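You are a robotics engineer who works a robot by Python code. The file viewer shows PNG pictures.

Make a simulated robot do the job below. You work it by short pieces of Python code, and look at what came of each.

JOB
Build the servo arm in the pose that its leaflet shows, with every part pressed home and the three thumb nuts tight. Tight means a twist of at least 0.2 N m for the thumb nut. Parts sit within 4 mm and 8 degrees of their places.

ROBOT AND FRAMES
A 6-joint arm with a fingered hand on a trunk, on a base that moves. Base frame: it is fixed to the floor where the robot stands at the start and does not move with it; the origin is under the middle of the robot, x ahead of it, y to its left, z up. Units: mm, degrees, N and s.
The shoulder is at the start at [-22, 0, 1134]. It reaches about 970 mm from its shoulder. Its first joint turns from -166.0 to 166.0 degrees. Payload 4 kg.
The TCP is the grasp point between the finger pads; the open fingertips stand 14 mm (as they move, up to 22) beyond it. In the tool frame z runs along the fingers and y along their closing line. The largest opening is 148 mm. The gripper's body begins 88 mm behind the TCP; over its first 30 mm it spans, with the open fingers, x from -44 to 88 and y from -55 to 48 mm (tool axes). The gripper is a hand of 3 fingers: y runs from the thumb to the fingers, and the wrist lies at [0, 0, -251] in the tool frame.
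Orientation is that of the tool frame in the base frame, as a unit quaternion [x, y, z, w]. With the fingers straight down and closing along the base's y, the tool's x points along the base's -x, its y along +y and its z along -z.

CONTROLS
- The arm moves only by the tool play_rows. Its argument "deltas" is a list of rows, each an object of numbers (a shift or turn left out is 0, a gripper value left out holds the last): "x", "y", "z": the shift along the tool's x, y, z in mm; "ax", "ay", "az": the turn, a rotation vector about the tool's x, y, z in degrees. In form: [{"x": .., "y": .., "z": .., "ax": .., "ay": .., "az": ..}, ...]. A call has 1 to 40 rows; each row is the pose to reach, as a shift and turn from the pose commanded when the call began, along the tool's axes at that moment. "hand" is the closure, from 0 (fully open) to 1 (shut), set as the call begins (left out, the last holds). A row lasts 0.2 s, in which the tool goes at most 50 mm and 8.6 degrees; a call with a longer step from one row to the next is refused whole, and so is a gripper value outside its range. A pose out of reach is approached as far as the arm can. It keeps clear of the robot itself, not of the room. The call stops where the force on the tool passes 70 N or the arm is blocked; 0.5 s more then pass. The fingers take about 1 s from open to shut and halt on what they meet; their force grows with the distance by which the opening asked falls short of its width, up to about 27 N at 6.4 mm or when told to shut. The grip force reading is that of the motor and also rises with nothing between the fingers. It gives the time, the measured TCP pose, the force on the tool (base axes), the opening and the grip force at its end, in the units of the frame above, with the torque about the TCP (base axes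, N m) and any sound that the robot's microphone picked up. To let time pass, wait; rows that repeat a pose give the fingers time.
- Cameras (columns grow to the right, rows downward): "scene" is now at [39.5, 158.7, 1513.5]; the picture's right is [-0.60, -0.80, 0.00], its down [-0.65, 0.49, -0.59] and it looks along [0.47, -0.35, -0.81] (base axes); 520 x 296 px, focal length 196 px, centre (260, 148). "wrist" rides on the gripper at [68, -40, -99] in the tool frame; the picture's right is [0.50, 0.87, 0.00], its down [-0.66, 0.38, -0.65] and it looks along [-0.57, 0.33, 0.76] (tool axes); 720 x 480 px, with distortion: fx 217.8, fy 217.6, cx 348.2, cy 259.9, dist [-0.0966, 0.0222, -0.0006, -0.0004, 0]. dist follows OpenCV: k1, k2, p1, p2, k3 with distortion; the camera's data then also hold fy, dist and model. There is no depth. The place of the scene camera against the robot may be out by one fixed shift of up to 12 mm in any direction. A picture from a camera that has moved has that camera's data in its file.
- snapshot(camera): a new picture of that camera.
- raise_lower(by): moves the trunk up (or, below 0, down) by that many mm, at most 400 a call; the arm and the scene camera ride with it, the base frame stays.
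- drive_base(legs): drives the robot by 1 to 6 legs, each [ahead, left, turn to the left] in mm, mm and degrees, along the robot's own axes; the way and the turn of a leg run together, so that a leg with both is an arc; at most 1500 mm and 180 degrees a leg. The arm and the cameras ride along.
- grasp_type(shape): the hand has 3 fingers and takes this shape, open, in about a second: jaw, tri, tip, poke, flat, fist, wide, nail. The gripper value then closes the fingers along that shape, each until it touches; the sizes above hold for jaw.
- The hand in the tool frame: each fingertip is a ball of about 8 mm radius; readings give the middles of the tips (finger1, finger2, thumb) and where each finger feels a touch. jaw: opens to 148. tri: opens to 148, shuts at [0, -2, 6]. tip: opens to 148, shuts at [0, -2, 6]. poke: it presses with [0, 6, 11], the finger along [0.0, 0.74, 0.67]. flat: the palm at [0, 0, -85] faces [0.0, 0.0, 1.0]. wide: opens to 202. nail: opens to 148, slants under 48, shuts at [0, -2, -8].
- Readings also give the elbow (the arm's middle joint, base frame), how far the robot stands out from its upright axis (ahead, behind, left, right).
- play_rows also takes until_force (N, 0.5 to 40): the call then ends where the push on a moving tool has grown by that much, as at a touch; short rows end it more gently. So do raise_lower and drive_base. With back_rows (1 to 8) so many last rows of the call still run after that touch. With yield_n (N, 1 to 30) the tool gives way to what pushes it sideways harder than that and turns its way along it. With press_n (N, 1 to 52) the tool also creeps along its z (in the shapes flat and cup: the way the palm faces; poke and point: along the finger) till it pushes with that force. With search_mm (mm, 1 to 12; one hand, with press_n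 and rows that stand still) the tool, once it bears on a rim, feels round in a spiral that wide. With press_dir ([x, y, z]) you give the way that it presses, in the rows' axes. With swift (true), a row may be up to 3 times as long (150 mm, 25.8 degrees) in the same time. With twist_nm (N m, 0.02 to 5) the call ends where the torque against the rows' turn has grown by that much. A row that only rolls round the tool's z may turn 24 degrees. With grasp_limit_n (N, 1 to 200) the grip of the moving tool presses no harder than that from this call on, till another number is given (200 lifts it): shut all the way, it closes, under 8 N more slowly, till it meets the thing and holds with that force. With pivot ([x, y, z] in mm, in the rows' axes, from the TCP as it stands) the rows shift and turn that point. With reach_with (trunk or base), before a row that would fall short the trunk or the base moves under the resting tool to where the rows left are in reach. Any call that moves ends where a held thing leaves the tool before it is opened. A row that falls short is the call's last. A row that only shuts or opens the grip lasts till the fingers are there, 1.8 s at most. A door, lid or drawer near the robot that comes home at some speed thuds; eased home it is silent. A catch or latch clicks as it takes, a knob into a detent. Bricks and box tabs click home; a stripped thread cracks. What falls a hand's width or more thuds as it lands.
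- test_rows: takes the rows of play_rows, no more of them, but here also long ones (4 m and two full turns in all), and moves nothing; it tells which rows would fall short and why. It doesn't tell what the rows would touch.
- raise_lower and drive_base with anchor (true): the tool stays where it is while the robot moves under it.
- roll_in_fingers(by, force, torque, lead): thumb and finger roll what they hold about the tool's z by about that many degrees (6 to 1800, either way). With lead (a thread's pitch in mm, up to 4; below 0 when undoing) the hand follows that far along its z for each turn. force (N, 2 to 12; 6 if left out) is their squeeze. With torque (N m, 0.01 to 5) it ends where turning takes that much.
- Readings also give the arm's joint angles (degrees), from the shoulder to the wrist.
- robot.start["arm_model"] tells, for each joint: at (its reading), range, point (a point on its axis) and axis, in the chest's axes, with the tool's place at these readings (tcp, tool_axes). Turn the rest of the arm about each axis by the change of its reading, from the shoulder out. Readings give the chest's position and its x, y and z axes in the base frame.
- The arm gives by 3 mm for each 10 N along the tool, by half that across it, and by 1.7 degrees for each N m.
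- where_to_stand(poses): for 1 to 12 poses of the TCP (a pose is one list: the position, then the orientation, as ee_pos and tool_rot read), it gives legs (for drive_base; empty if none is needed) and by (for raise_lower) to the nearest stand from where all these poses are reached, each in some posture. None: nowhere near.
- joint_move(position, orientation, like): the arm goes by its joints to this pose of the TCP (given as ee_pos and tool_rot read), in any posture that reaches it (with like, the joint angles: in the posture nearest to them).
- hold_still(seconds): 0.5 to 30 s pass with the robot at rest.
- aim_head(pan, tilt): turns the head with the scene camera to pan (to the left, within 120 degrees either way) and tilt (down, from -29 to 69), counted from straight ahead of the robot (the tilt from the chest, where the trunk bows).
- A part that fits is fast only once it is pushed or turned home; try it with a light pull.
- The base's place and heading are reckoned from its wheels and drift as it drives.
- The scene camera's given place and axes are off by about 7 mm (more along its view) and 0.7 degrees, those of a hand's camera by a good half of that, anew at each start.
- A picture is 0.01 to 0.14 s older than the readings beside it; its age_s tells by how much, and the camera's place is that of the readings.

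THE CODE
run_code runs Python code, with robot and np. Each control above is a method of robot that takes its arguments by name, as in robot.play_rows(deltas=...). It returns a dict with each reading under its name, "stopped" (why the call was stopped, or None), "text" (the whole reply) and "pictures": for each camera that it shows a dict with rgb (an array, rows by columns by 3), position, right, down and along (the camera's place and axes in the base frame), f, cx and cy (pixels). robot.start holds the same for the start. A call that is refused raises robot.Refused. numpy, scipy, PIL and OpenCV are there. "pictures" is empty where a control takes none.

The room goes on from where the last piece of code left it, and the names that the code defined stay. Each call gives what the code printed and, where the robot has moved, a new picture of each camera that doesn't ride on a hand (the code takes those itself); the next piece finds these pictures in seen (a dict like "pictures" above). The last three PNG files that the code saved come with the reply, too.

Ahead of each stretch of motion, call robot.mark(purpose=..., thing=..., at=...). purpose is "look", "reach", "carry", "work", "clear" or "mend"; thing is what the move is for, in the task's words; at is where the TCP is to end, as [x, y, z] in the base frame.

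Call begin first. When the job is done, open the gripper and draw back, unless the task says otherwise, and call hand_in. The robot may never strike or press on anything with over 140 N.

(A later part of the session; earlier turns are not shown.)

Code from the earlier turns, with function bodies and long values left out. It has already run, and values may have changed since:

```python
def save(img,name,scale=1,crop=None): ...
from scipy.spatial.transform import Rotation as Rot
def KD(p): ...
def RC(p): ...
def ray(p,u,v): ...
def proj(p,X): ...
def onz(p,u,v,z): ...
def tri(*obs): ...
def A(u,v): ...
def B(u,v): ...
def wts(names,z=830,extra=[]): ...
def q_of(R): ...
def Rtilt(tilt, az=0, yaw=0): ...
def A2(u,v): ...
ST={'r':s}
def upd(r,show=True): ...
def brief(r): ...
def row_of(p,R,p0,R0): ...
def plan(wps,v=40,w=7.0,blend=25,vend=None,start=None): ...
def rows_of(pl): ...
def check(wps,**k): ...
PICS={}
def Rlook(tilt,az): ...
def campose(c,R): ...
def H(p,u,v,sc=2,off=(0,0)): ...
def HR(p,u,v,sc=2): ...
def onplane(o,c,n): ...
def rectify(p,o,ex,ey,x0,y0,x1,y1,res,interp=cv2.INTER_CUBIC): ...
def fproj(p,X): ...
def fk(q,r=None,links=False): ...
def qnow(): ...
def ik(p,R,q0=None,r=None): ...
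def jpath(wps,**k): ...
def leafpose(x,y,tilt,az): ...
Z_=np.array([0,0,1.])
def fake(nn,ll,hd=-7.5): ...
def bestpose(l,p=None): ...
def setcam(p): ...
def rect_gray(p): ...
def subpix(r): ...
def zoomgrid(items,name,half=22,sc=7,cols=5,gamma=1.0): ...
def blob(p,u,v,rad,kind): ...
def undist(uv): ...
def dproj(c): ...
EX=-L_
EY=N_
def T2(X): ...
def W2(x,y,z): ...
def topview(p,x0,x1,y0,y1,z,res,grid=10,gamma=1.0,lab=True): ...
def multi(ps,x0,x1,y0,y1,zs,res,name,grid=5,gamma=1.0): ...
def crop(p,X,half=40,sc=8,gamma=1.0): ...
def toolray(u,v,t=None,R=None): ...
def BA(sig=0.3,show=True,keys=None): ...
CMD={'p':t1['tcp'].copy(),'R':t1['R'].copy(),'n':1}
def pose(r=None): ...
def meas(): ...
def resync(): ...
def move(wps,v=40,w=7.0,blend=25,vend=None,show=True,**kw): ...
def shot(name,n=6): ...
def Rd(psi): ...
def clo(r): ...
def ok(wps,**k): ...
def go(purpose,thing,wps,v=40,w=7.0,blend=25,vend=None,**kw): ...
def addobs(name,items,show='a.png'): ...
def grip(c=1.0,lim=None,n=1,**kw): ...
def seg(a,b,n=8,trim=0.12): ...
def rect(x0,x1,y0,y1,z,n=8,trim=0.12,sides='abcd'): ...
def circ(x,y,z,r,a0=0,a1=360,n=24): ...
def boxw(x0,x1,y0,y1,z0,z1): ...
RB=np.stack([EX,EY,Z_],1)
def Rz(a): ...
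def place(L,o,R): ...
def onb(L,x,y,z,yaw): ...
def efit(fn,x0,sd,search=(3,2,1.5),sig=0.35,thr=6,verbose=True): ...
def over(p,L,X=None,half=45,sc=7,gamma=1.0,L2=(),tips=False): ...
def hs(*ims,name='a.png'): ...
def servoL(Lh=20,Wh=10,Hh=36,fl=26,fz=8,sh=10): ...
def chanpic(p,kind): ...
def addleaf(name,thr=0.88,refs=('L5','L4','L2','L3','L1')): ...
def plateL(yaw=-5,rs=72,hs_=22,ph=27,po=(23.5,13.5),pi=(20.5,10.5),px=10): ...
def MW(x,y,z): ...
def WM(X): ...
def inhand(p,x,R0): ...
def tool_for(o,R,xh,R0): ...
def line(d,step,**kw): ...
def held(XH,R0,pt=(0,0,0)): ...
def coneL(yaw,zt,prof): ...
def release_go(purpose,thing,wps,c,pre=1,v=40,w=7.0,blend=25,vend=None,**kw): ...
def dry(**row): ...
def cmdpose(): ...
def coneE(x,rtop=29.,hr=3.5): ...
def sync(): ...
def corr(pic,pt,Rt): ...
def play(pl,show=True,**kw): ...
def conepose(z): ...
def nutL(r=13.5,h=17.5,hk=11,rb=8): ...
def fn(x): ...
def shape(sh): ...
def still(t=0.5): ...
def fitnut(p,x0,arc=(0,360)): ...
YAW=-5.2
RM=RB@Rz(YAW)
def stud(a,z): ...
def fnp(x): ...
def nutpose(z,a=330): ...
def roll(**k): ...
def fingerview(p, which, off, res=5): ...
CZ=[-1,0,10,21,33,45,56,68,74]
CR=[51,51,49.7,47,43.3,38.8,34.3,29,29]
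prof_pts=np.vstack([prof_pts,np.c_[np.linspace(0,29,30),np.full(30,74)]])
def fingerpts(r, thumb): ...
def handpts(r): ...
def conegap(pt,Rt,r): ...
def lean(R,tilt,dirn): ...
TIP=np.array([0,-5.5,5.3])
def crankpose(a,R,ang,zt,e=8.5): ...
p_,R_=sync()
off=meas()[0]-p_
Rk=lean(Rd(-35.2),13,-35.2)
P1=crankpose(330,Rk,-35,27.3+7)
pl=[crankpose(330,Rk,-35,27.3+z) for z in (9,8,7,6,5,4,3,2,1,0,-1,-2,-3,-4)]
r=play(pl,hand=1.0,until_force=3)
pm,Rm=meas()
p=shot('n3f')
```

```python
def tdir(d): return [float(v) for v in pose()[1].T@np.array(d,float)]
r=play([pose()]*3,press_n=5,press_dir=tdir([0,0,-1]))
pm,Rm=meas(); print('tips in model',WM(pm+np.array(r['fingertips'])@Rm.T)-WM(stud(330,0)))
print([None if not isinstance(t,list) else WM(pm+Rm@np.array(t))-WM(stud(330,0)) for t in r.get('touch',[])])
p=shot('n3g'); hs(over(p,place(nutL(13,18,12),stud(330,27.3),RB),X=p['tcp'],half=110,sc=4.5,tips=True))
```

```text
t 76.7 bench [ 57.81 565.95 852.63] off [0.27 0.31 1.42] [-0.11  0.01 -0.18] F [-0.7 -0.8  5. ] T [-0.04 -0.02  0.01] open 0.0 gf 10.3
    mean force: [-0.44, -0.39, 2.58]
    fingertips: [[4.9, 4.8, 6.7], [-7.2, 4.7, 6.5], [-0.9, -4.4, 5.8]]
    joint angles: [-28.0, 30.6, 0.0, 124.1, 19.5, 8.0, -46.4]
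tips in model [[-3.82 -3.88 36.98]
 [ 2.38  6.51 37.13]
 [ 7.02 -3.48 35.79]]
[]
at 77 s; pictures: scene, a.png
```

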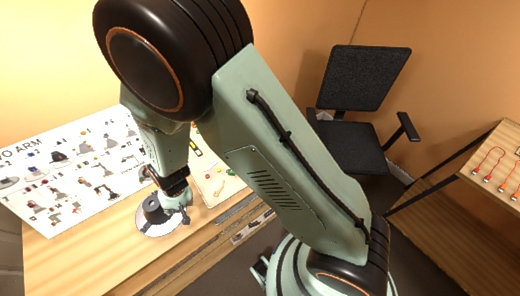

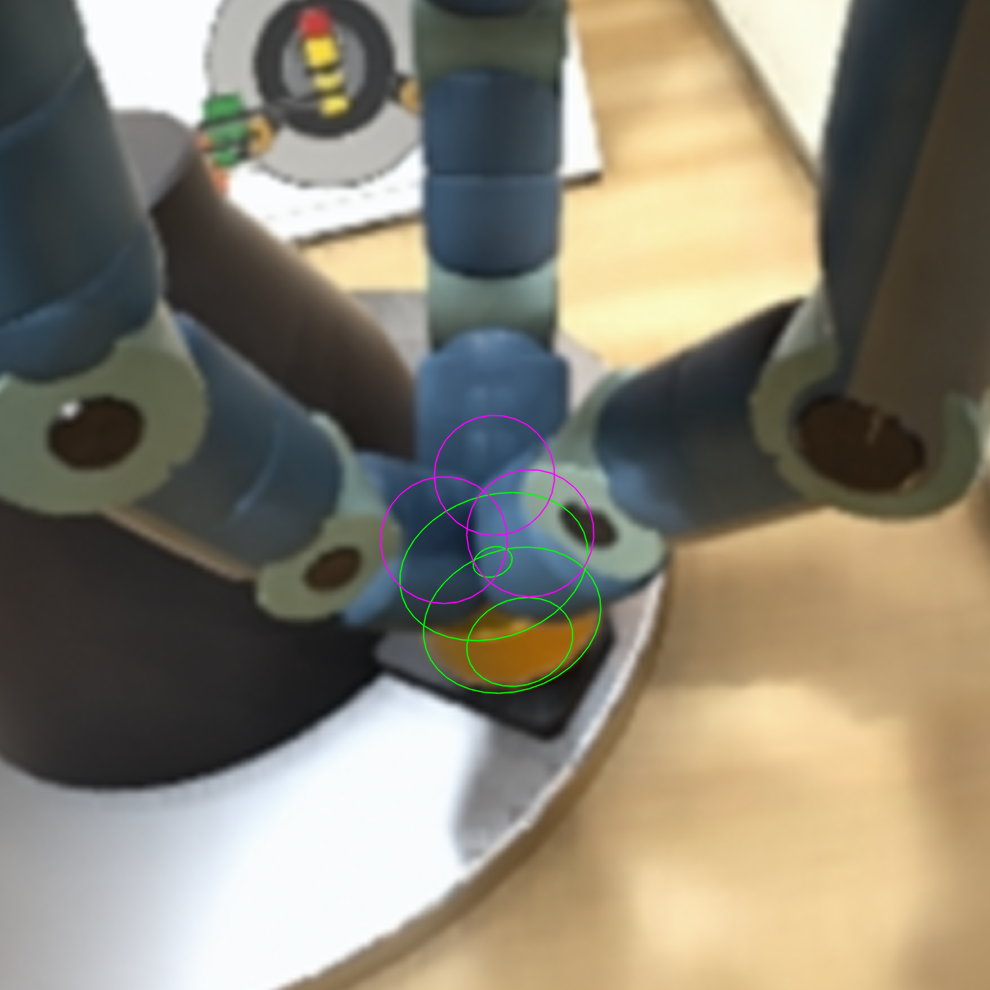

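```python
def crank(a,turns,e=8.5,step=30,F=6):
    pc,Rc=pose(); pm,Rm=meas()
    c=stud(a,0); t=pm+Rm@np.array(ST['r']['fingertips'][2])-c; t[2]=0
    a0=np.degrees(np.arctan2(t@EY,t@EX)); n=int(round(turns*360/step))
    pl=[(pc-t+e*W2(np.cos(np.radians(a0-step*(i+1))),np.sin(np.radians(a0-step*(i+1))),0),Rc) for i in range(n)]
    r=play(pl,press_n=F,press_dir=tdir([0,0,-1]))
    pm,Rm=meas(); print('tips from stud',WM(pm+np.array(r['fingertips'])@Rm.T)-WM(stud(a,0))); return r
r=crank(330,2)
p=shot('n3h'); hs(*[over(q,place(nutL(13,18,12),stud(330,27.3),RB),X=stud(330,15),half=60,sc=6) for q in (PICS['n3g'],p)])
```

```text
t 82.0 bench [ 58.88 567.51 851.76] off [0.72 1.37 2.59] [ 0.18  0.12 -0.16] F [0.18 3.25 7.5 ] T [ 0.05  0.01 -0.02] open 0.0 gf 9.1
    fingertips: [[4.0, 7.5, 7.0], [-7.4, 5.2, 6.2], [0.4, -2.7, 5.3]]
    joint angles: [-27.9, 30.8, 0.0, 124.1, 20.5, 7.6, -47.5]
tips from stud [[-4.79 -0.08 36.45]
 [ 3.04  8.56 36.72]
 [ 5.94 -2.15 35.78]]
at 82 s; pictures: scene, a.png
```

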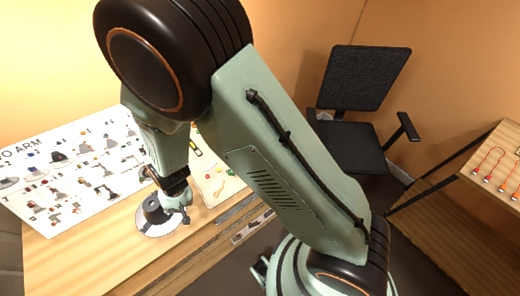

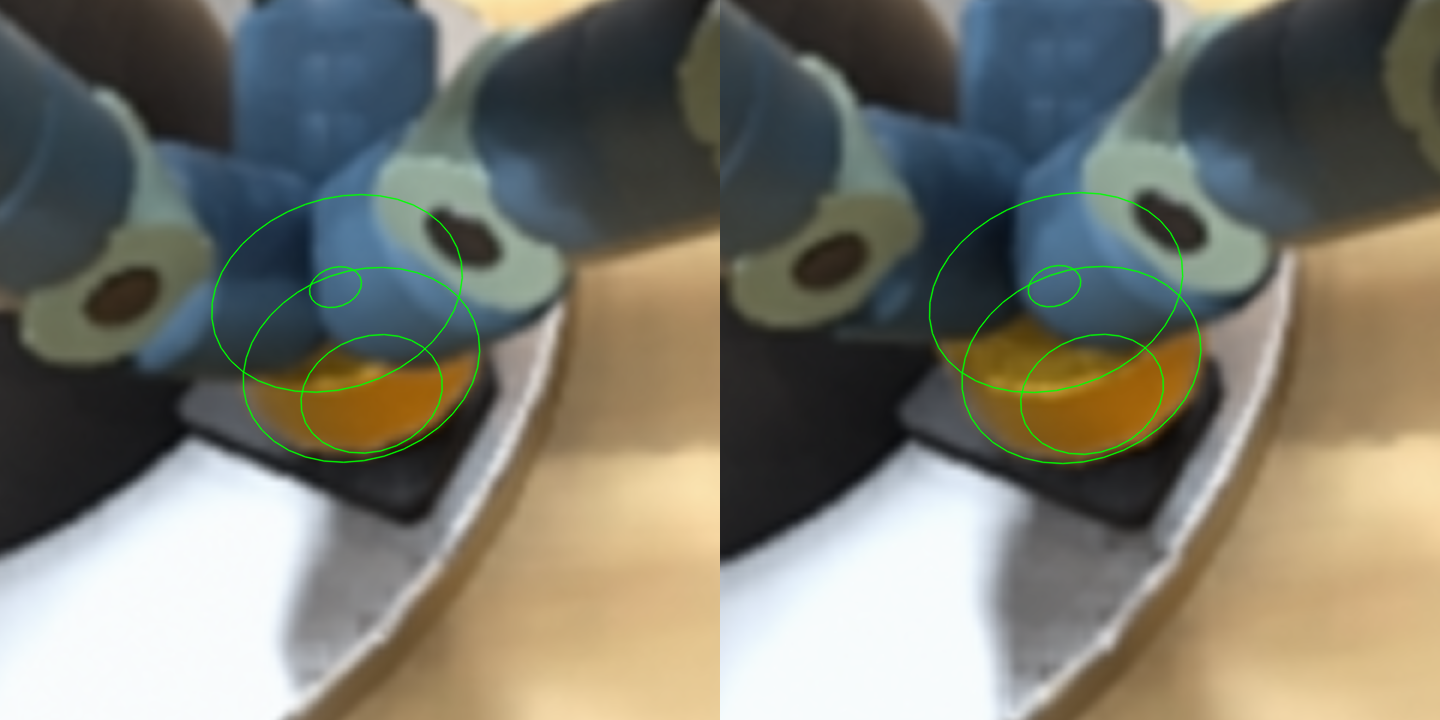

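```python
def inM(L,o=(0,0,0),a=0): return place(L,MW(*o),RM@Rz(a))
def nutz(p,a,z0,arc,legs,show=False):
    def fn(x):
        sh=x[:3]
        Lg=[l+sh for l in inM(legs,(0,0,5),a)]
        Ln=[l+sh for l in inM([circ(72,0,x[3]-11.5,13.0,*arc,24)],(0,0,0),a)]
        return [(p,Lg),(chanpic(p,'o'),Ln)]
    x=efit(fn,[0,0,0,z0],[.5,.5,.3,3],search=(2.5,1.5,1.2),verbose=False); return x,[l for _,L in fn(x) for l in L]
legs=[seg((66,-11,0),(81,-11,0),12),seg((82.9,-9,0),(82.9,2,0),10)]
ims=[]
for k in ('n3d','n3e','n3f','n3g','n3h'):
    q=PICS[k]; x,L=nutz(q,330,27.3,(-90,-35),legs); print(k,x); ims.append(over(q,L,X=stud(330,12),half=38,sc=4))
hs(*ims)
```

```text
n3d [-0.99 -0.02 -0.21 29.79]
n3e [ 0.41  0.82 -0.07 29.41]
n3f [ 0.23 -0.22  0.02 29.62]
n3g [-0.55 -0.35 -0.14 29.5 ]
n3h [-1.15 -0.47 -0.29 29.42]
at 82 s; pictures: a.png
```

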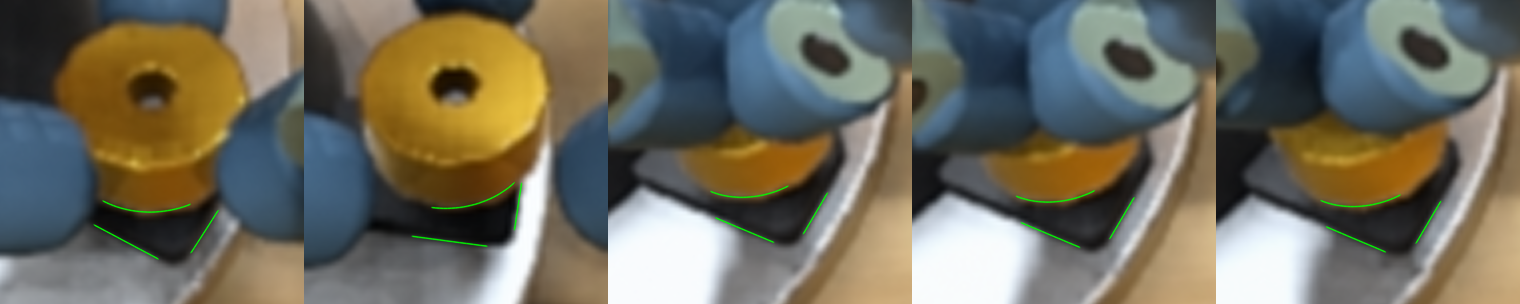

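```python
c=T2(stud(330,0))
save(np.vstack([np.hstack([topview(PICS[k],c[0]-20,c[0]+20,c[1]-20,c[1]+20,z,7.5,0,0.8) for k in ('n3d','n3e','n3f','n3g','n3h')]) for z in (810.2+27.7,810.2+17)]),'a.png')
hs(*[over(PICS[k],[],X=stud(330,20),half=36,sc=10,gamma=0.7) for k in ('n3g','n3h')],name='b.png')
```

```text
at 82 s; pictures: a.png, b.png
```

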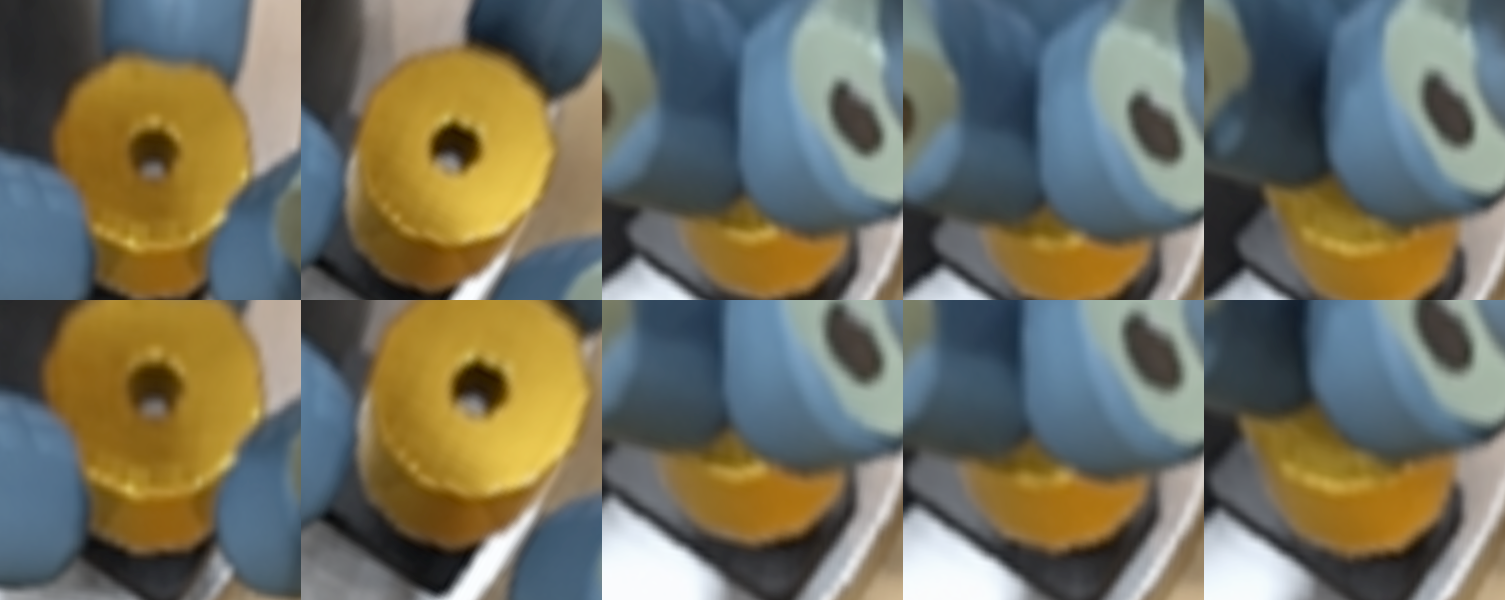

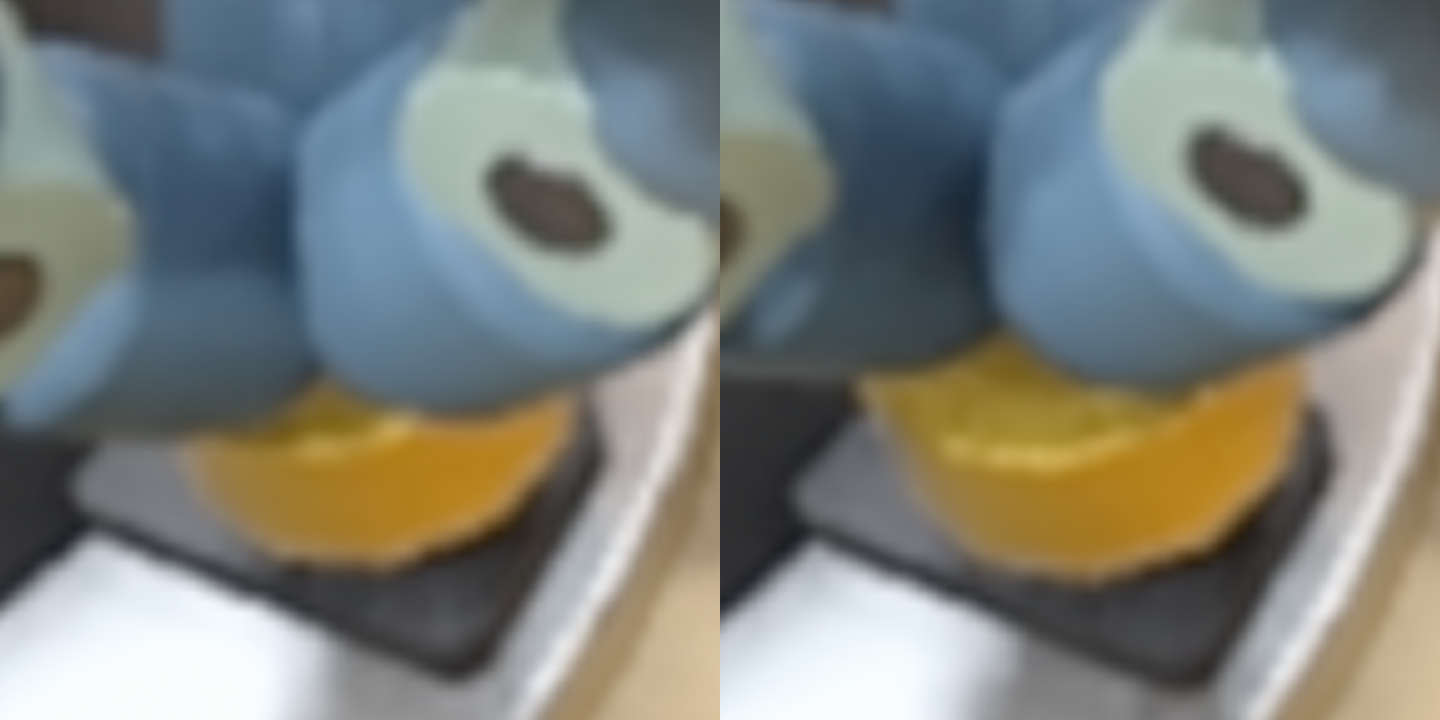

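```python
def crank(a,turns,e=8.5,step=30,F=6,a0=None):
    pc,Rc=pose()
    t=pc+Rc@TIP-stud(a,0)+COFF; t[2]=0
    if a0 is None: a0=np.degrees(np.arctan2(t@EY,t@EX))
    n=int(round(turns*360/step))
    pl=[(pc-t+e*W2(np.cos(np.radians(a0-step*(i+1))),np.sin(np.radians(a0-step*(i+1))),0),Rc) for i in range(n)]
    r=play(pl,press_n=F,press_dir=tdir([0,0,-1]))
    pm,Rm=meas(); print('tips from stud',WM(pm+np.array(r['fingertips'])@Rm.T)-WM(stud(a,0))); return r
COFF=W2(0,0.3,0)
r=crank(330,2,e=10,F=11)
p=shot('n3i')
x,L=nutz(p,330,29,(-90,-35),legs);print(x)
hs(*[over(PICS[k],[],X=stud(330,20),half=36,sc=10,gamma=0.7) for k in ('n3h','n3i')])
```

```text
t 87.3 bench [ 58.74 570.78 847.55] off [-0.09  5.79  4.09] [ 0.61  0.27 -0.45] F [ 2.83 11.47  9.9 ] T [ 0.18  0.02 -0.09] open 0.0 gf 5.2
    fingertips: [[-3.9, 13.4, 3.6], [-11.4, 2.1, 7.4], [-0.3, 2.1, 3.7]]
    touch: [[-3.1, 8.3, 8.8], -, -]
    joint angles: [-27.7, 31.4, 0.0, 124.0, 22.8, 6.6, -49.8]
tips from stud [[-5.5  12.54 37.01]
 [ 7.02 13.92 30.71]
 [ 2.13  3.89 34.24]]
[-1.63  0.01 -0.39 28.96]
at 87 s; pictures: scene, a.png
```

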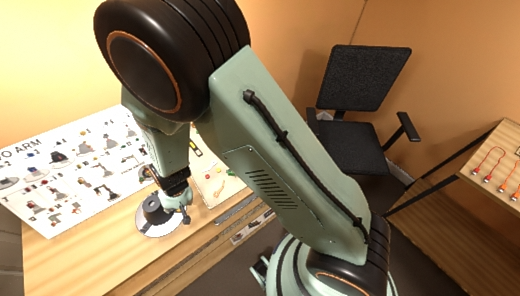

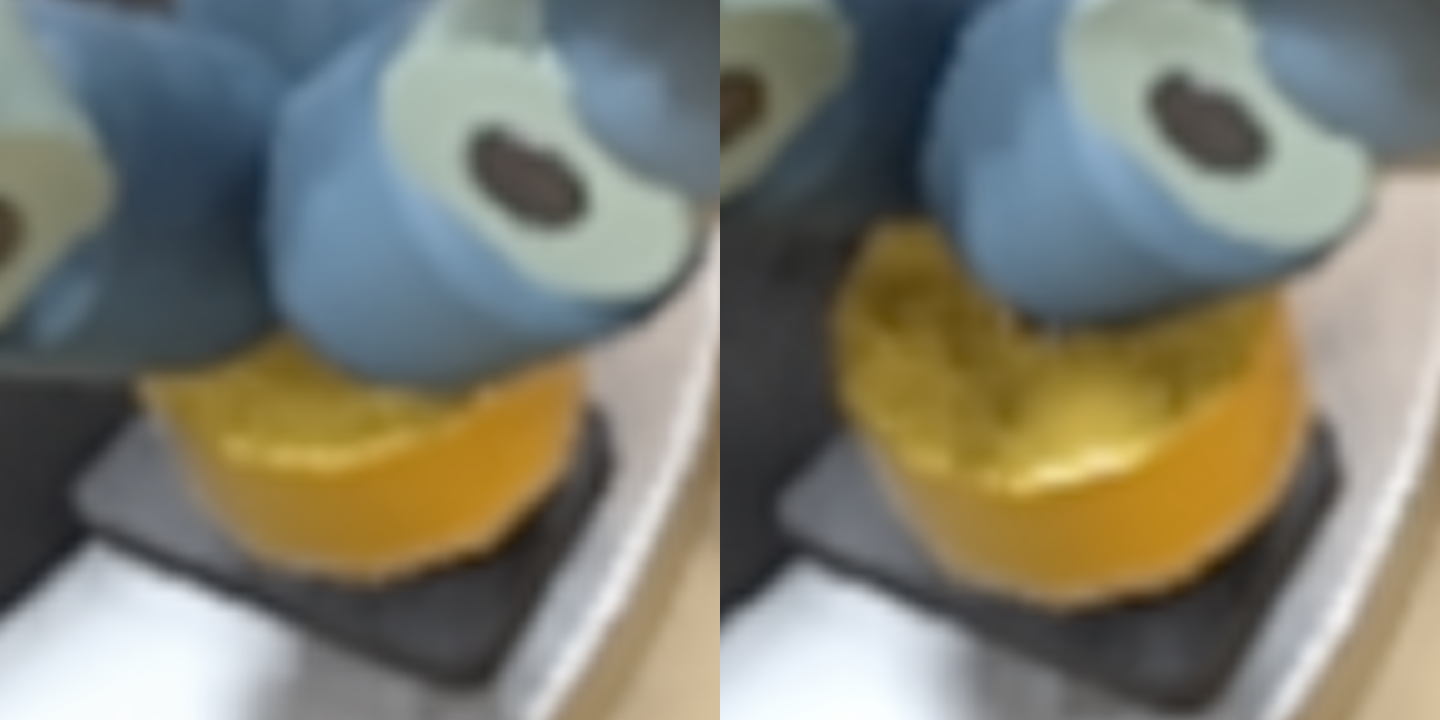

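```python
p_,R_=pose()
robot.mark(purpose='mend',thing='thumb nut',at=list(stud(330,30)))
r=play([(p_+W2(0,3,6),R_),(p_+W2(0,4,12),R_),(p_+W2(0,4,15),R_)],show=False)
def nutT(a,z,psi,off=1.0): R=Rd(psi); return stud(a,z)+off*(R@[0,-1,0]),R
def op(o): return float(1-o/148.)
r=move([nutT(330,48,-30),nutT(330,29.5,-19)],v=14,w=5,blend=5,vend=5,hand=op(30))
p=shot('n3j')
def fitnut3(p,x0,arc=(0,360),sd=(.4,.4,3)):
    def fn(x): return [(chanpic(p,'o'),onb([circ(0,0,0,13.05,*arc,30)],*x[:3],0)),(p,onb([circ(0,0,0,3.1,0,360,12)],*x[:3],0))]
    return efit(fn,x0,sd,search=(3,2,1.5))
x=fitnut3(p,T2(stud(330,27)),(10,190)); print('nut',WM(W2(*x))-WM(stud(330,0)),'in tool',p['R'].T@(W2(*x)-p['tcp']))
hs(over(p,onb(nutL(13,18,10),*x,0),X=p['tcp'],half=80,sc=6,tips=True))
```

```text
t 90.1 bench [ 55.01 567.92 838.74] off [-0.02 -0.8  -0.96] [-0.25 -0.06  0.1 ] F [ 0.05  0.41 -0.4 ] T [-0.03 -0.    0.  ] open 30.1 gf 0.0
    fingertips: [[20.3, 10.8, 6.0], [-19.0, 11.2, 6.0], [0.5, -23.4, 6.2]]
    joint angles: [-31.3, 35.9, 0.0, 113.2, -8.5, 25.4, -32.4]
fit [ 54.03 568.79 836.5 ] +- [0.09 0.29 0.33] n 42 / 42 rms px 0.21
nut [-0.03 -0.26 26.3 ] in tool [-0.47  1.25  2.5 ]
at 90 s; pictures: scene, a.png
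```

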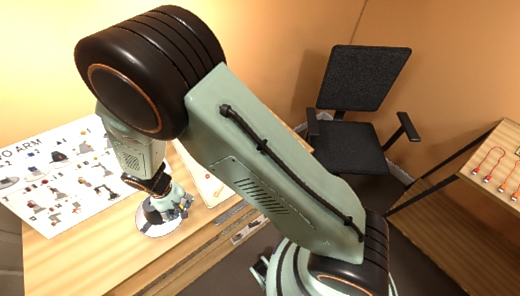

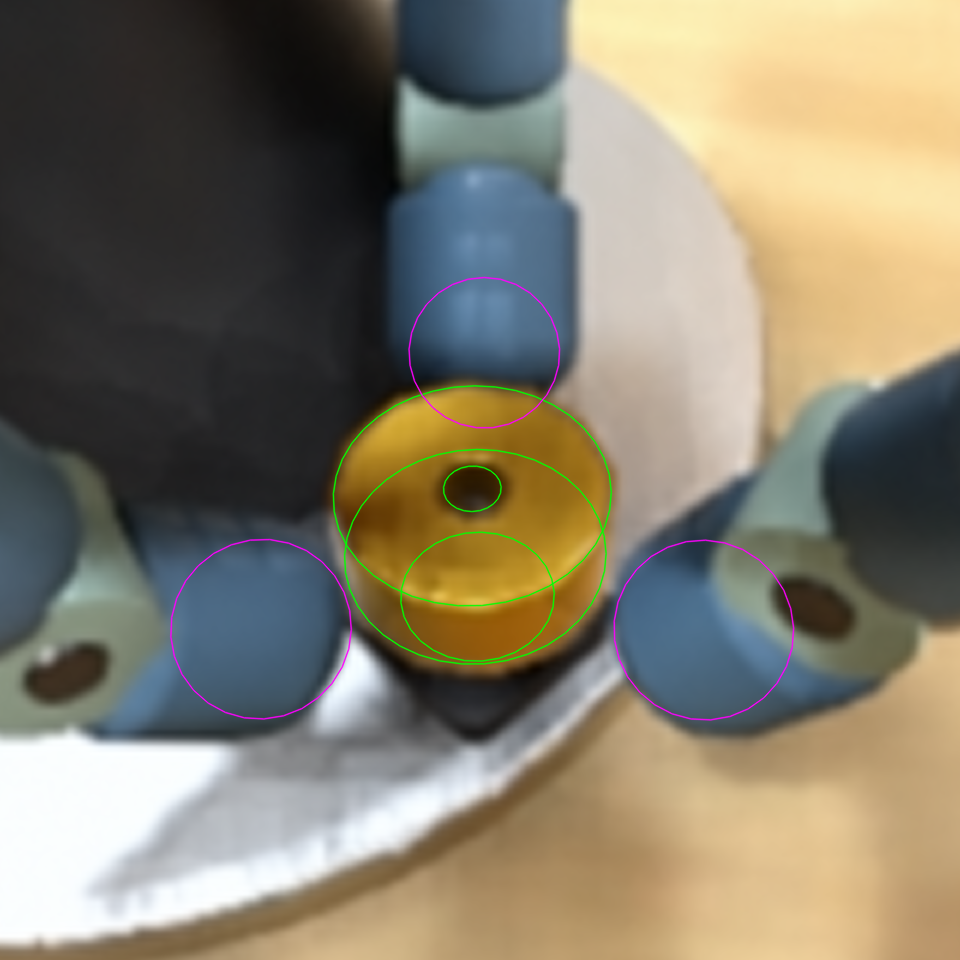

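```python
def turn(deg,n,hand,dz=0,pre=1,**kw):
    p_,R_=pose()
    pl=[(p_,R_)]*pre+[(p_+[0,0,dz*(i+1)/n],R_@Rz(deg*(i+1)/n)) for i in range(n)]
    rows=rows_of(pl)
    for w_ in rows:
        for k in list(w_):
            if abs(w_[k])<1e-6: w_[k]=0.0
    r=upd(robot.play_rows(deltas=rows,hand=hand,**kw),False)
    if r['stopped']: sync()
    else: CMD['p'],CMD['R']=pl[-1]
    return r
def psi_now(R=None): 
    R=pose()[1] if R is None else R; d=R@[0,-1,0]; return np.degrees(np.arctan2(d@EY,d@EX))
def rep(tag,r):
    print(tag,'t',r['time_s'],'psi',round(psi_now(meas()[1]),1),'F',T2(np.array(r['wrist_force'])),'Tz',r['torque'][2],'open',r['opening'],'gf',r['grip_force'],r.get('heard',''),'touch',[t if not isinstance(t,list) else round(float(np.hypot(t[0],t[1]))) for t in r.get('touch',[])],(r['stopped'] or '')[:60])
def wrap(a): return (a+180)%360-180
def strokes(n,hi,lo,first=None):
    for i in range(n):
        r=turn(wrap(psi_now()-lo),2,op(18),twist_nm=0.12); rep('turn',r)
        if r['stopped'] or abs(r['torque'][2])>0.11: return r
        r=turn(wrap(psi_now()-hi),2,op(29.5))
        if np.linalg.norm(r['wrist_force'])>2.5 or r.get('touch') or r['stopped'] or i==n-1: rep('back',r)
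        if r['stopped']: return r
robot.mark(purpose='work',thing='thumb nut',at=list(stud(330,26)))
strokes(5,-17,-53)
p=shot('n3k'); x=fitnut3(p,T2(stud(330,26)),(10,190)); print('nut',WM(W2(*x))-WM(stud(330,0)),'in tool',p['R'].T@(W2(*x)-p['tcp']))
hs(over(PICS['n3j'],[],X=stud(330,22),half=45,sc=7),over(p,[],X=stud(330,22),half=45,sc=7))
```

```text
turn t 91.6 psi -53.2 F [-0.32  0.87 -0.6 ] Tz 0.02 open 24.4 gf 10.4  touch [13, 14, 13] 
turn t 94.7 psi -52.9 F [1.05 0.44 0.1 ] Tz 0.05 open 25.2 gf 6.9  touch [14, 13, 14] 
turn t 98.1 psi -52.7 F [-1.42 -2.2  -0.4 ] Tz 0.01 open 24.9 gf 10.2  touch [13, 13, 13] 
turn t 101.6 psi -53.3 F [-0.64 -2.    0.4 ] Tz -0.01 open 24.9 gf 8.2  touch [15, 12, 12] 
back t 103.1 psi -17.0 F [-0.47  0.54 -0.4 ] Tz -0.01 open 29.1 gf 0.0  touch [None, 13, None] 
turn t 104.6 psi -53.0 F [-0.37 -0.25  0.7 ] Tz 0.02 open 22.8 gf 7.2  touch [14, 12, 13] 
back t 106.1 psi -16.6 F [ 0.6  -0.73 -0.4 ] Tz -0.03 open 28.9 gf 0.0  touch [] 
fit [ 53.4  568.93 836.51] +- [0.1  0.29 0.34] n 42 / 42 rms px 0.23
nut [-0.67 -0.18 26.31] in tool [0.2  0.84 2.35]
at 106 s; pictures: scene, a.png
```

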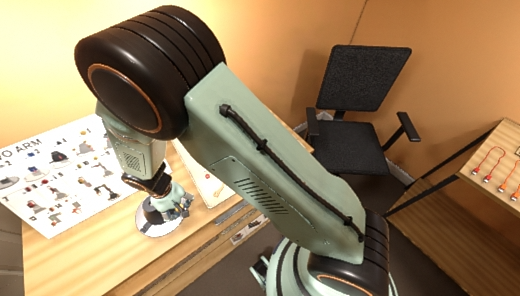

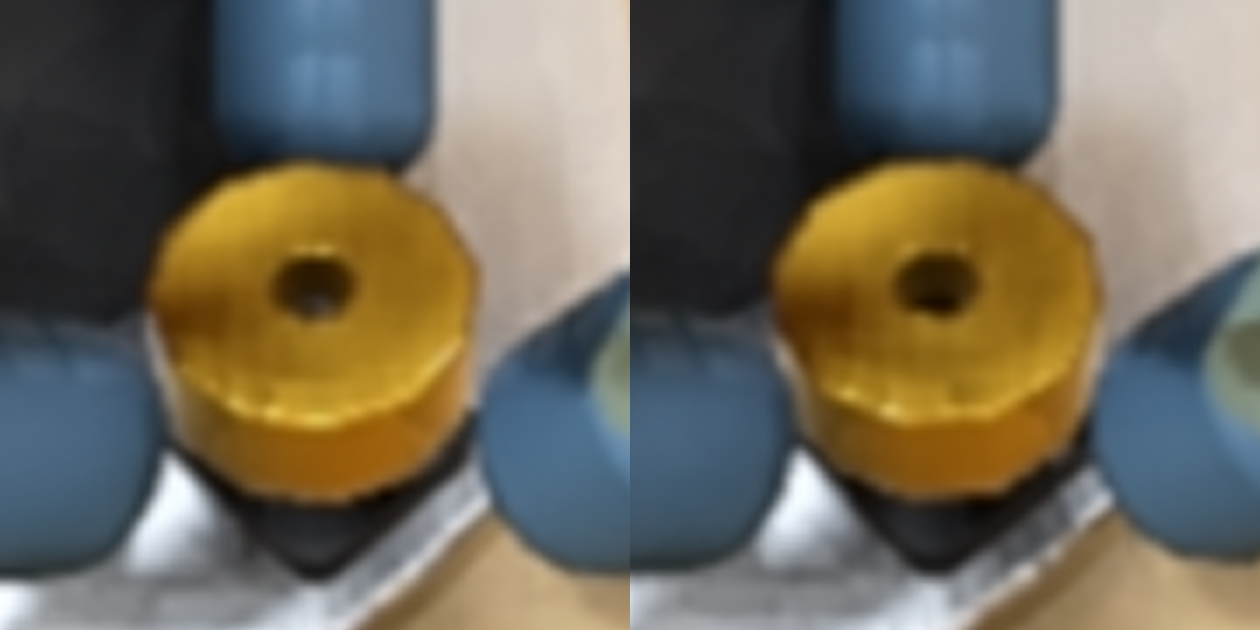

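```python
def nutTL(a,ztop,psi,tilt,depth=5.0,off=0.8):
    al=a+YAW; R=lean(Rd(psi),tilt,al); c=stud(a,ztop-depth)+off*W2(np.cos(np.radians(al)),np.sin(np.radians(al)),0)
    return c-R@np.array([0,0,5.7]),R
for tilt in (0,10,15,20):
  for ztop in (26,23):
    psis=np.arange(-215,15,1.)
    g=np.array([conegap(*nutTL(330,ztop,ps,tilt,depth=3.5+tilt*0.1),21.8) for ps in psis])>-2.0
    e=np.flatnonzero(np.diff(np.r_[0,g,0])); print(tilt,ztop,[(int(psis[a]),int(psis[b-1]),int(b-a-1)) for a,b in zip(e[::2],e[1::2])])
```

```text
0 26 [(-180, -137, 43), (-53, -17, 36)]
0 23 [(-177, -139, 38), (-52, -19, 33)]
10 26 [(-196, -130, 66), (-60, -10, 50)]
10 23 [(-189, -133, 56), (-58, -13, 45)]
15 26 [(-215, -125, 90), (-66, -5, 61)]
15 23 [(-215, -128, 87), (-63, -8, 55)]
20 26 [(-215, -116, 99), (-75, 4, 79)]
20 23 [(-215, -120, 95), (-70, 0, 70)]
at 106 s; pictures: none, as the robot has not moved
```

```python
psis=np.arange(-215,-110,7.5);print('     ',psis)
for tilt in (10,14,18):
  for ztop in (26,23):
    for r_ in (18.8,21.5):
        print(tilt,ztop,r_,np.array([conegap(*nutTL(330,ztop,ps,tilt,depth=3.3+tilt*0.12),r_) for ps in psis]).round(1))
for a in (330,210,90):
    al=a+YAW
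    for tilt in (14,):
        print(a,[ik(*nutTL(a,25,ps,tilt),np.array([-30,35,110,10,20,-ps-50.]))[0].round(0).tolist() for ps in (wrap(al-90),)])
```

```text
[-215.  -207.5 -200.  -192.5 -185.  -177.5 -170.  -162.5 -155.  -147.5 -140.  -132.5 -125.  -117.5]
10 26 18.8 [-1.9 -1.8 -1.8  0.6  1.8  3.5  5.7  8.4  9.7  6.5  3.5  0.5 -2.7 -5.1]
10 26 21.5 [-3.1 -3.7 -2.9 -1.3 -0.2  2.   4.7  7.7  9.5  5.9  2.6 -0.6 -4.2 -7. ]
10 23 18.8 [-3.2 -3.9 -3.  -0.3  0.9  2.6  4.8  7.6  8.9  5.6  2.6 -0.5 -3.8 -6.2]
10 23 21.5 [-4.5 -4.4 -4.4 -2.3 -0.9  1.1  3.8  6.8  8.6  5.   1.7 -1.7 -5.2 -8.1]
14 26 18.8 [ 0.9  1.   1.1  2.1  3.   4.6  6.8  9.3 10.5  7.4  4.5  1.9 -0.8 -3.1]
14 26 21.5 [ 0.3 -0.4 -0.3  0.2  1.3  3.3  5.9  8.7 10.2  6.8  3.6  0.6 -2.1 -4.9]
14 23 18.8 [ 0.5 -0.2  0.6  1.2  2.1  3.7  6.   8.5  9.6  6.5  3.6  1.  -1.8 -4.1]
14 23 21.5 [-1.7 -1.5 -1.4 -0.9  0.4  2.4  5.   7.8  9.3  5.9  2.7 -0.3 -3.2 -5.9]
18 26 18.8 [ 3.4  3.2  3.2  3.5  4.4  5.9  7.9 10.  11.2  8.3  5.6  3.1  1.2 -0.9]
18 26 21.5 [ 1.2  1.   1.1  1.6  2.8  4.7  6.9  9.3 11.   7.8  4.7  1.9 -0.4 -2.6]
18 23 18.8 [ 2.6  2.3  2.3  2.5  3.5  5.   7.1  9.2 10.4  7.4  4.7  2.3  0.2 -1.9]
18 23 21.5 [ 0.4  0.2  0.3  0.6  1.8  3.7  6.   8.5 10.1  6.9  3.8  1.  -1.3 -3.7]
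330 [[-28.0, 33.0, 124.0, 38.0, 5.0, 24.0]]
210 [[-48.0, 48.0, 89.0, -25.0, 46.0, -138.0]]
90 [[-27.0, 56.0, 69.0, 5.0, 61.0, -61.0]]
at 106 s; pictures: none, as the robot has not moved
```

```python
def turn(deg,hand,dz=0,**kw):
    p_,R_=pose(); sg=np.sign(deg); D=abs(deg); n=int(np.ceil((D-3)/23.5))
    an=np.r_[3,3+(D-3)*np.arange(1,n+1)/n]*sg
    pl=[(p_+np.array([0,0,dz if i==0 else dz]),R_@Rz(a)) for i,a in enumerate(an)]
    rows=rows_of(pl)
    for w_ in rows:
        for k in list(w_):
            if abs(w_[k])<1e-6: w_[k]=0.0
    r=upd(robot.play_rows(deltas=rows,hand=hand,**kw),False)
    if r['stopped']: sync()
    else: CMD['p'],CMD['R']=pl[-1]
    return r
NS={'psi':0,'sum':0}
def roll_angle(a,tilt,R=None):
    R=pose()[1] if R is None else R; return psi_now(lean(R,-tilt,a+YAW))
def strokes(a,tilt,n,hi,lo,dz=-0.15,quiet=True):
    for i in range(n):
        d=wrap(roll_angle(a,tilt)-lo); r=turn(d,op(18),twist_nm=0.12); NS['sum']+=d
        tz=r['torque'][2]
        if not quiet or r['stopped'] or abs(tz)>0.07 or i==0: rep('turn',r)
        if r['stopped'] or abs(tz)>0.11: return r
        r=turn(wrap(roll_angle(a,tilt)-hi),op(29.5),dz=dz)
        if np.linalg.norm(r['wrist_force'])>2.5 or r.get('touch') or r['stopped'] or i==n-1: rep('back',r)
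        if r['stopped']: return r
def looknut(name,a,z0,arc):
    p=shot(name); x=fitnut3(p,T2(stud(a,z0)),arc); print('nut',WM(W2(*x))-WM(stud(a,0)),'in tool',p['R'].T@(W2(*x)-p['tcp']),'sum',NS['sum']); return p,x
pt,Rt=nutTL(330,26,-6,16,depth=5)
go('work','thumb nut',[corr(p,pt,Rt)],v=10,w=4)
p,x=looknut('n3l',330,26,(20,200))
strokes(330,16,6,-6,-64,quiet=False)
q,x=looknut('n3m',330,25,(20,200))
hs(over(p,[],X=stud(330,22),half=45,sc=7),over(q,[],X=stud(330,22),half=45,sc=7))
```

```text
t 107.9 bench [ 56.83 566.47 837.33] off [ 0.03 -1.05 -0.19] [-0.26 -0.25  0.01] F [-0.18  0.58 -0.5 ] T [-0.    0.03 -0.04] open 30.2 gf 0.1
    fingertips: [[18.3, 11.4, 5.9], [-20.4, 11.2, 5.9], [0.7, -22.9, 5.9]]
    joint angles: [-27.1, 32.7, 0.0, 125.6, 70.2, 4.5, -126.9]
fit [ 53.55 568.8  836.38] +- [0.19 0.29 0.23] n 41 / 42 rms px 0.21
nut [-0.51 -0.29 26.18] in tool [-1.61  3.37  2.13] sum 0
turn t 109.7 psi -64.9 F [ 0.56  0.38 -1.7 ] Tz 0.0 open 24.8 gf 10.0  touch [14, 12, 14] 
back t 111.5 psi -5.2 F [0.31 0.75 0.9 ] Tz 0.0 open 29.2 gf 0.0  touch [None, 15, None] 
turn t 113.0 psi -65.4 F [-2.48 -2.65  0.  ] Tz 0.04 open 25.8 gf 10.5  touch [13, 13, 12] 
back t 114.4 psi -5.2 F [ 0.46  0.36 -0.7 ] Tz -0.02 open 28.7 gf 0.0  touch [14, 13, None] 
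turn t 115.7 psi -65.4 F [-0.69 -2.41  0.7 ] Tz 0.05 open 23.9 gf 9.7  touch [14, 14, 11] 
back t 117.2 psi -5.0 F [0.03 0.51 1.5 ] Tz 0.0 open 30.5 gf 0.2  touch [None, 14, None] 
turn t 118.3 psi -65.2 F [-1.37 -2.6   1.  ] Tz 0.05 open 25.7 gf 10.2  touch [14, 13, 12] 
back t 119.7 psi -5.0 F [ 1.19  0.16 -0.3 ] Tz 0.0 open 30.3 gf 0.0  touch [None, 15, 13] 
turn t 121.1 psi -65.0 F [-2.46 -2.74  0.  ] Tz 0.04 open 26.1 gf 10.0  touch [14, 14, 12] 
back t 122.6 psi -5.1 F [ 0.26  1.85 -0.5 ] Tz -0.01 open 28.4 gf 0.1  touch [None, 14, None] 
turn t 124.0 psi -65.3 F [-2.74 -1.37 -0.6 ] Tz 0.03 open 26.8 gf 9.7  touch [14, 13, 12] 
back t 125.3 psi -5.1 F [ 1.34 -0.23 -0.3 ] Tz 0.01 open 30.0 gf 0.0  touch [14, None, 14] 
fit [ 53.98 568.85 836.24] +- [0.2  0.3  0.23] n 42 / 42 rms px 0.27
nut [-0.09 -0.21 26.04] in tool [-0.44  2.78  1.3 ] sum 347.61987096763664
at 125 s; pictures: scene, a.png
```

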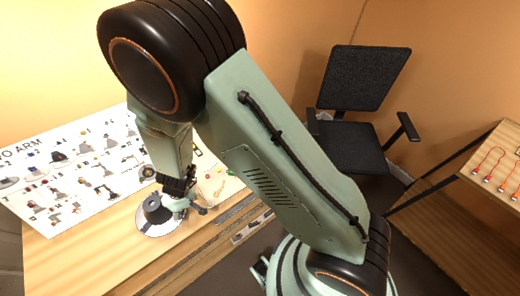

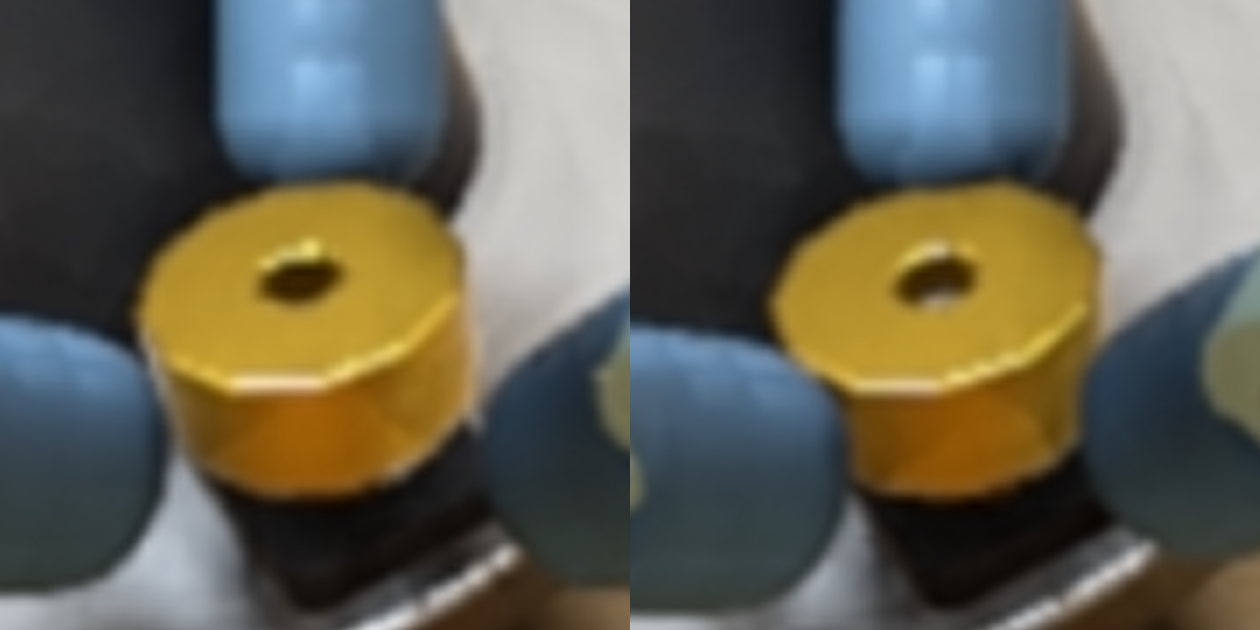

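```python
def strokes(a,tilt,n,hi,lo,dz=-0.1,quiet=True,wide=34):
    for i in range(n):
        d=wrap(roll_angle(a,tilt)-lo); r=turn(d,op(18),twist_nm=0.12); NS['sum']+=d
        tz=r['torque'][2]
        if not quiet or r['stopped'] or abs(tz)>0.07 or i==0: rep('turn',r)
        if r['stopped'] or abs(tz)>0.11: return r
        r=turn(wrap(roll_angle(a,tilt)-hi),op(wide),dz=dz)
        if np.linalg.norm(r['wrist_force'])>2.5 or r.get('touch') or r['stopped'] or i==n-1: rep('back',r)
        if r['stopped']: return r
def nutz2(p,a,z0,arcs,rim,legs):
    def fn(x):
        sh=x[:3]
        Lg=[l+sh for l in inM([circ(0,0,0,86.2,*rim,30)],(0,0,0),a)]
        Ln=[l+sh for l in inM([circ(72,0,x[3],13.05,*arc,24) for arc in arcs],(0,0,0),a)]
        Lh=[l+sh for l in inM([circ(72,0,x[3],3.1,0,360,16)],(0,0,0),a)]
        return [(p,Lg+Lh),(chanpic(p,'o'),Ln)]
    x=efit(fn,[0,0,0,z0],[.5,.5,.4,3],search=(2.5,1.5,1.2),verbose=False); return x,[l for _,L in fn(x) for l in L]
strokes(330,16,6,-9,-61,quiet=False)
q,x=looknut('n3n',330,25,(20,200))
ims=[]
for k in ('n3e','n3j','n3k','n3l','n3m','n3n'):
    x,L=nutz2(PICS[k],330,26,[(70,220)],(-40,-10) if k!='n3e' else (-50,-12),None); print(k,x); ims.append(over(PICS[k],L,X=stud(330,12),half=64,sc=4))
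save(np.vstack([np.hstack(ims[:3]),np.hstack(ims[3:])]),'a.png')
```

```text
turn t 126.7 psi -62.0 F [-1.02  0.07  0.9 ] Tz 0.04 open 24.2 gf 10.0  touch [14, 14, 13] 
turn t 129.3 psi -62.1 F [1.32 0.68 0.6 ] Tz 0.01 open 24.0 gf 10.1  touch [14, 11, 13] 
turn t 132.6 psi -61.6 F [-3.27 -1.24 -0.3 ] Tz 0.03 open 25.3 gf 10.3  touch [14, 12, 13] 
turn t 136.0 psi -62.0 F [1.18 0.96 0.5 ] Tz 0.02 open 24.9 gf 7.3  touch [14, 13, 14] 
turn t 138.8 psi -62.2 F [ 1.48 -1.32 -0.4 ] Tz 0.02 open 22.6 gf 10.0  touch [15, 12, 13] 
turn t 141.3 psi -62.0 F [-1.42 -2.2  -0.8 ] Tz 0.04 open 24.9 gf 8.4  touch [15, 12, 13] 
back t 142.8 psi -7.9 F [ 0.25 -0.37 -1.  ] Tz -0.02 open 33.5 gf 0.0  touch [] 
fit [ 53.3  568.54 835.36] +- [0.19 0.3  0.23] n 40 / 42 rms px 0.24
nut [-0.73 -0.57 25.16] in tool [-0.12  2.61  1.84] sum 662.6200725878209
n3e [ 0.48 -0.66  0.3  27.23]
n3j [-0.71 -0.01 -0.23 27.03]
n3k [-0.13  0.6  -0.04 26.45]
n3l [-0.66  0.31 -0.78 27.31]
n3m [-0.15  0.15 -0.45 26.45]
n3n [-0.72  0.77 -0.34 25.68]
at 143 s; pictures: scene, a.png
```

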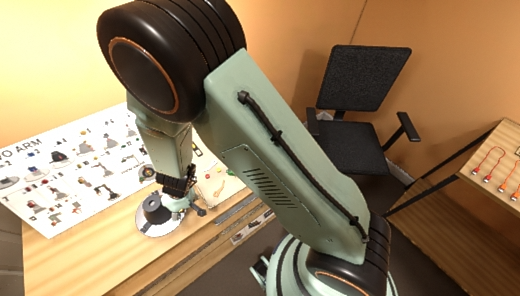

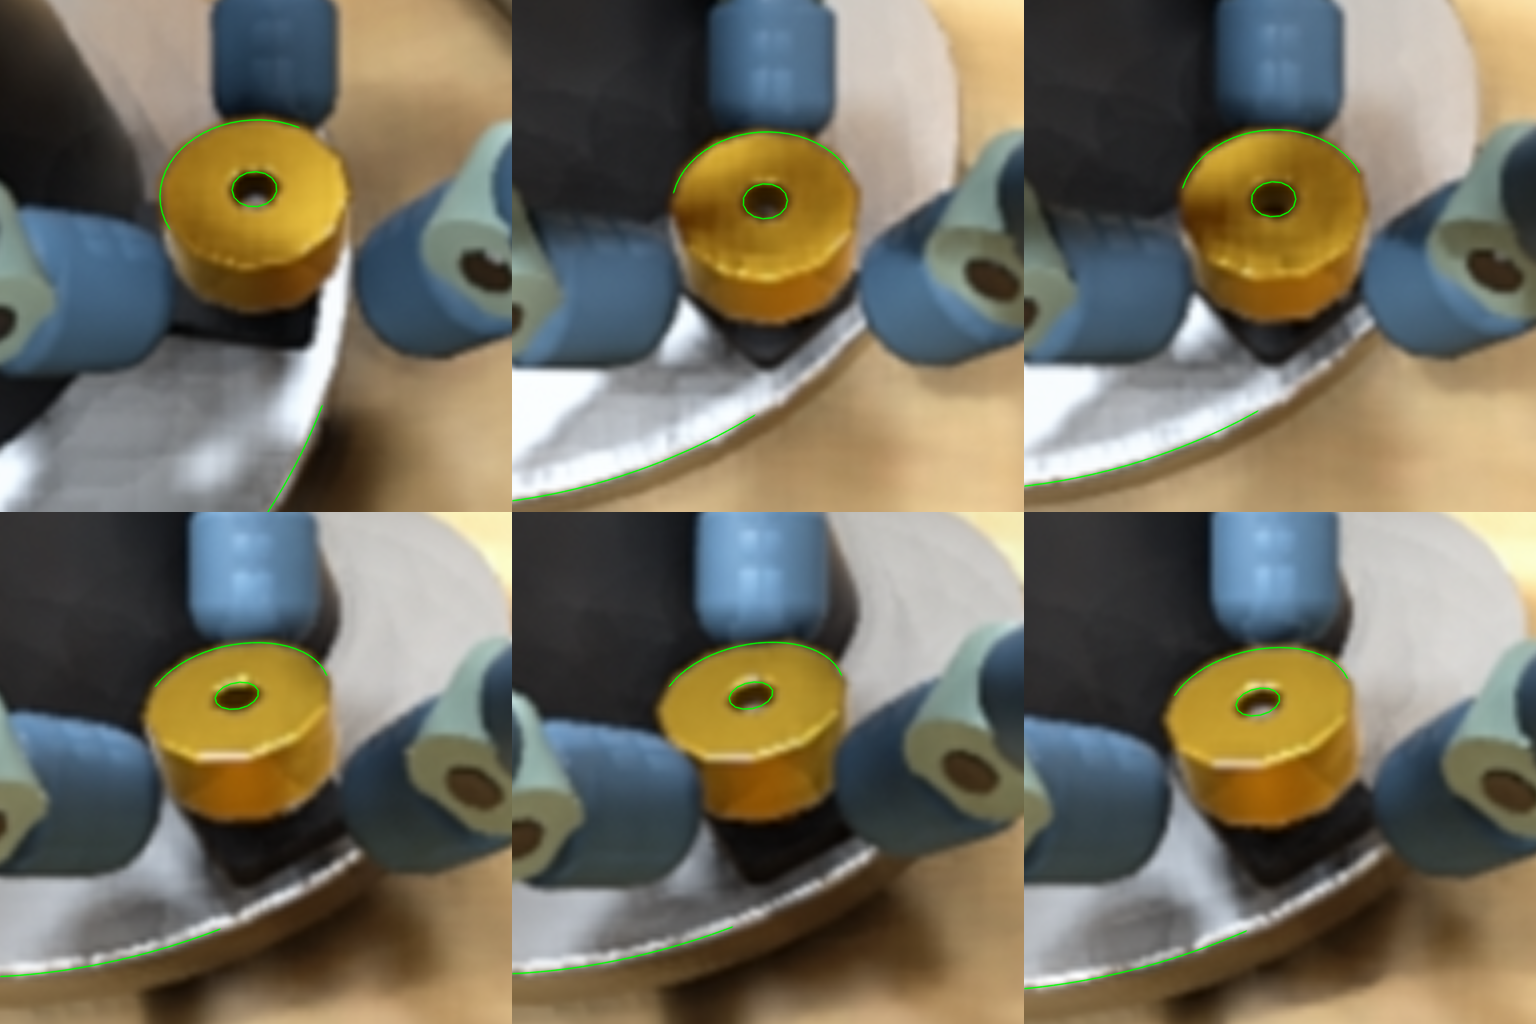

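```python
r=strokes(330,16,16,-9.5,-60.5,dz=-0.12)
print(NS)
p=shot('n3o'); x,L=nutz2(p,330,24,[(70,220)],(-40,-10),None); print(x); hs(over(p,L,X=stud(330,12),half=64,sc=6))
```

```text
turn t 144.2 psi -61.5 F [-2.32  1.51 -0.1 ] Tz 0.05 open 25.1 gf 8.7  touch [15, 13, 13] 
back t 185.5 psi -8.7 F [0.46 0.36 1.  ] Tz -0.04 open 35.0 gf 0.1  touch [None, 30, None] 
back t 194.1 psi -8.6 F [ 0.25 -0.37 -0.5 ] Tz 0.02 open 33.0 gf 0.0  touch [] 
{'psi': 0, 'sum': np.float64(1479.1205966376347)}
[-0.83  0.38 -0.21 24.19]
at 194 s; pictures: scene, a.png
```

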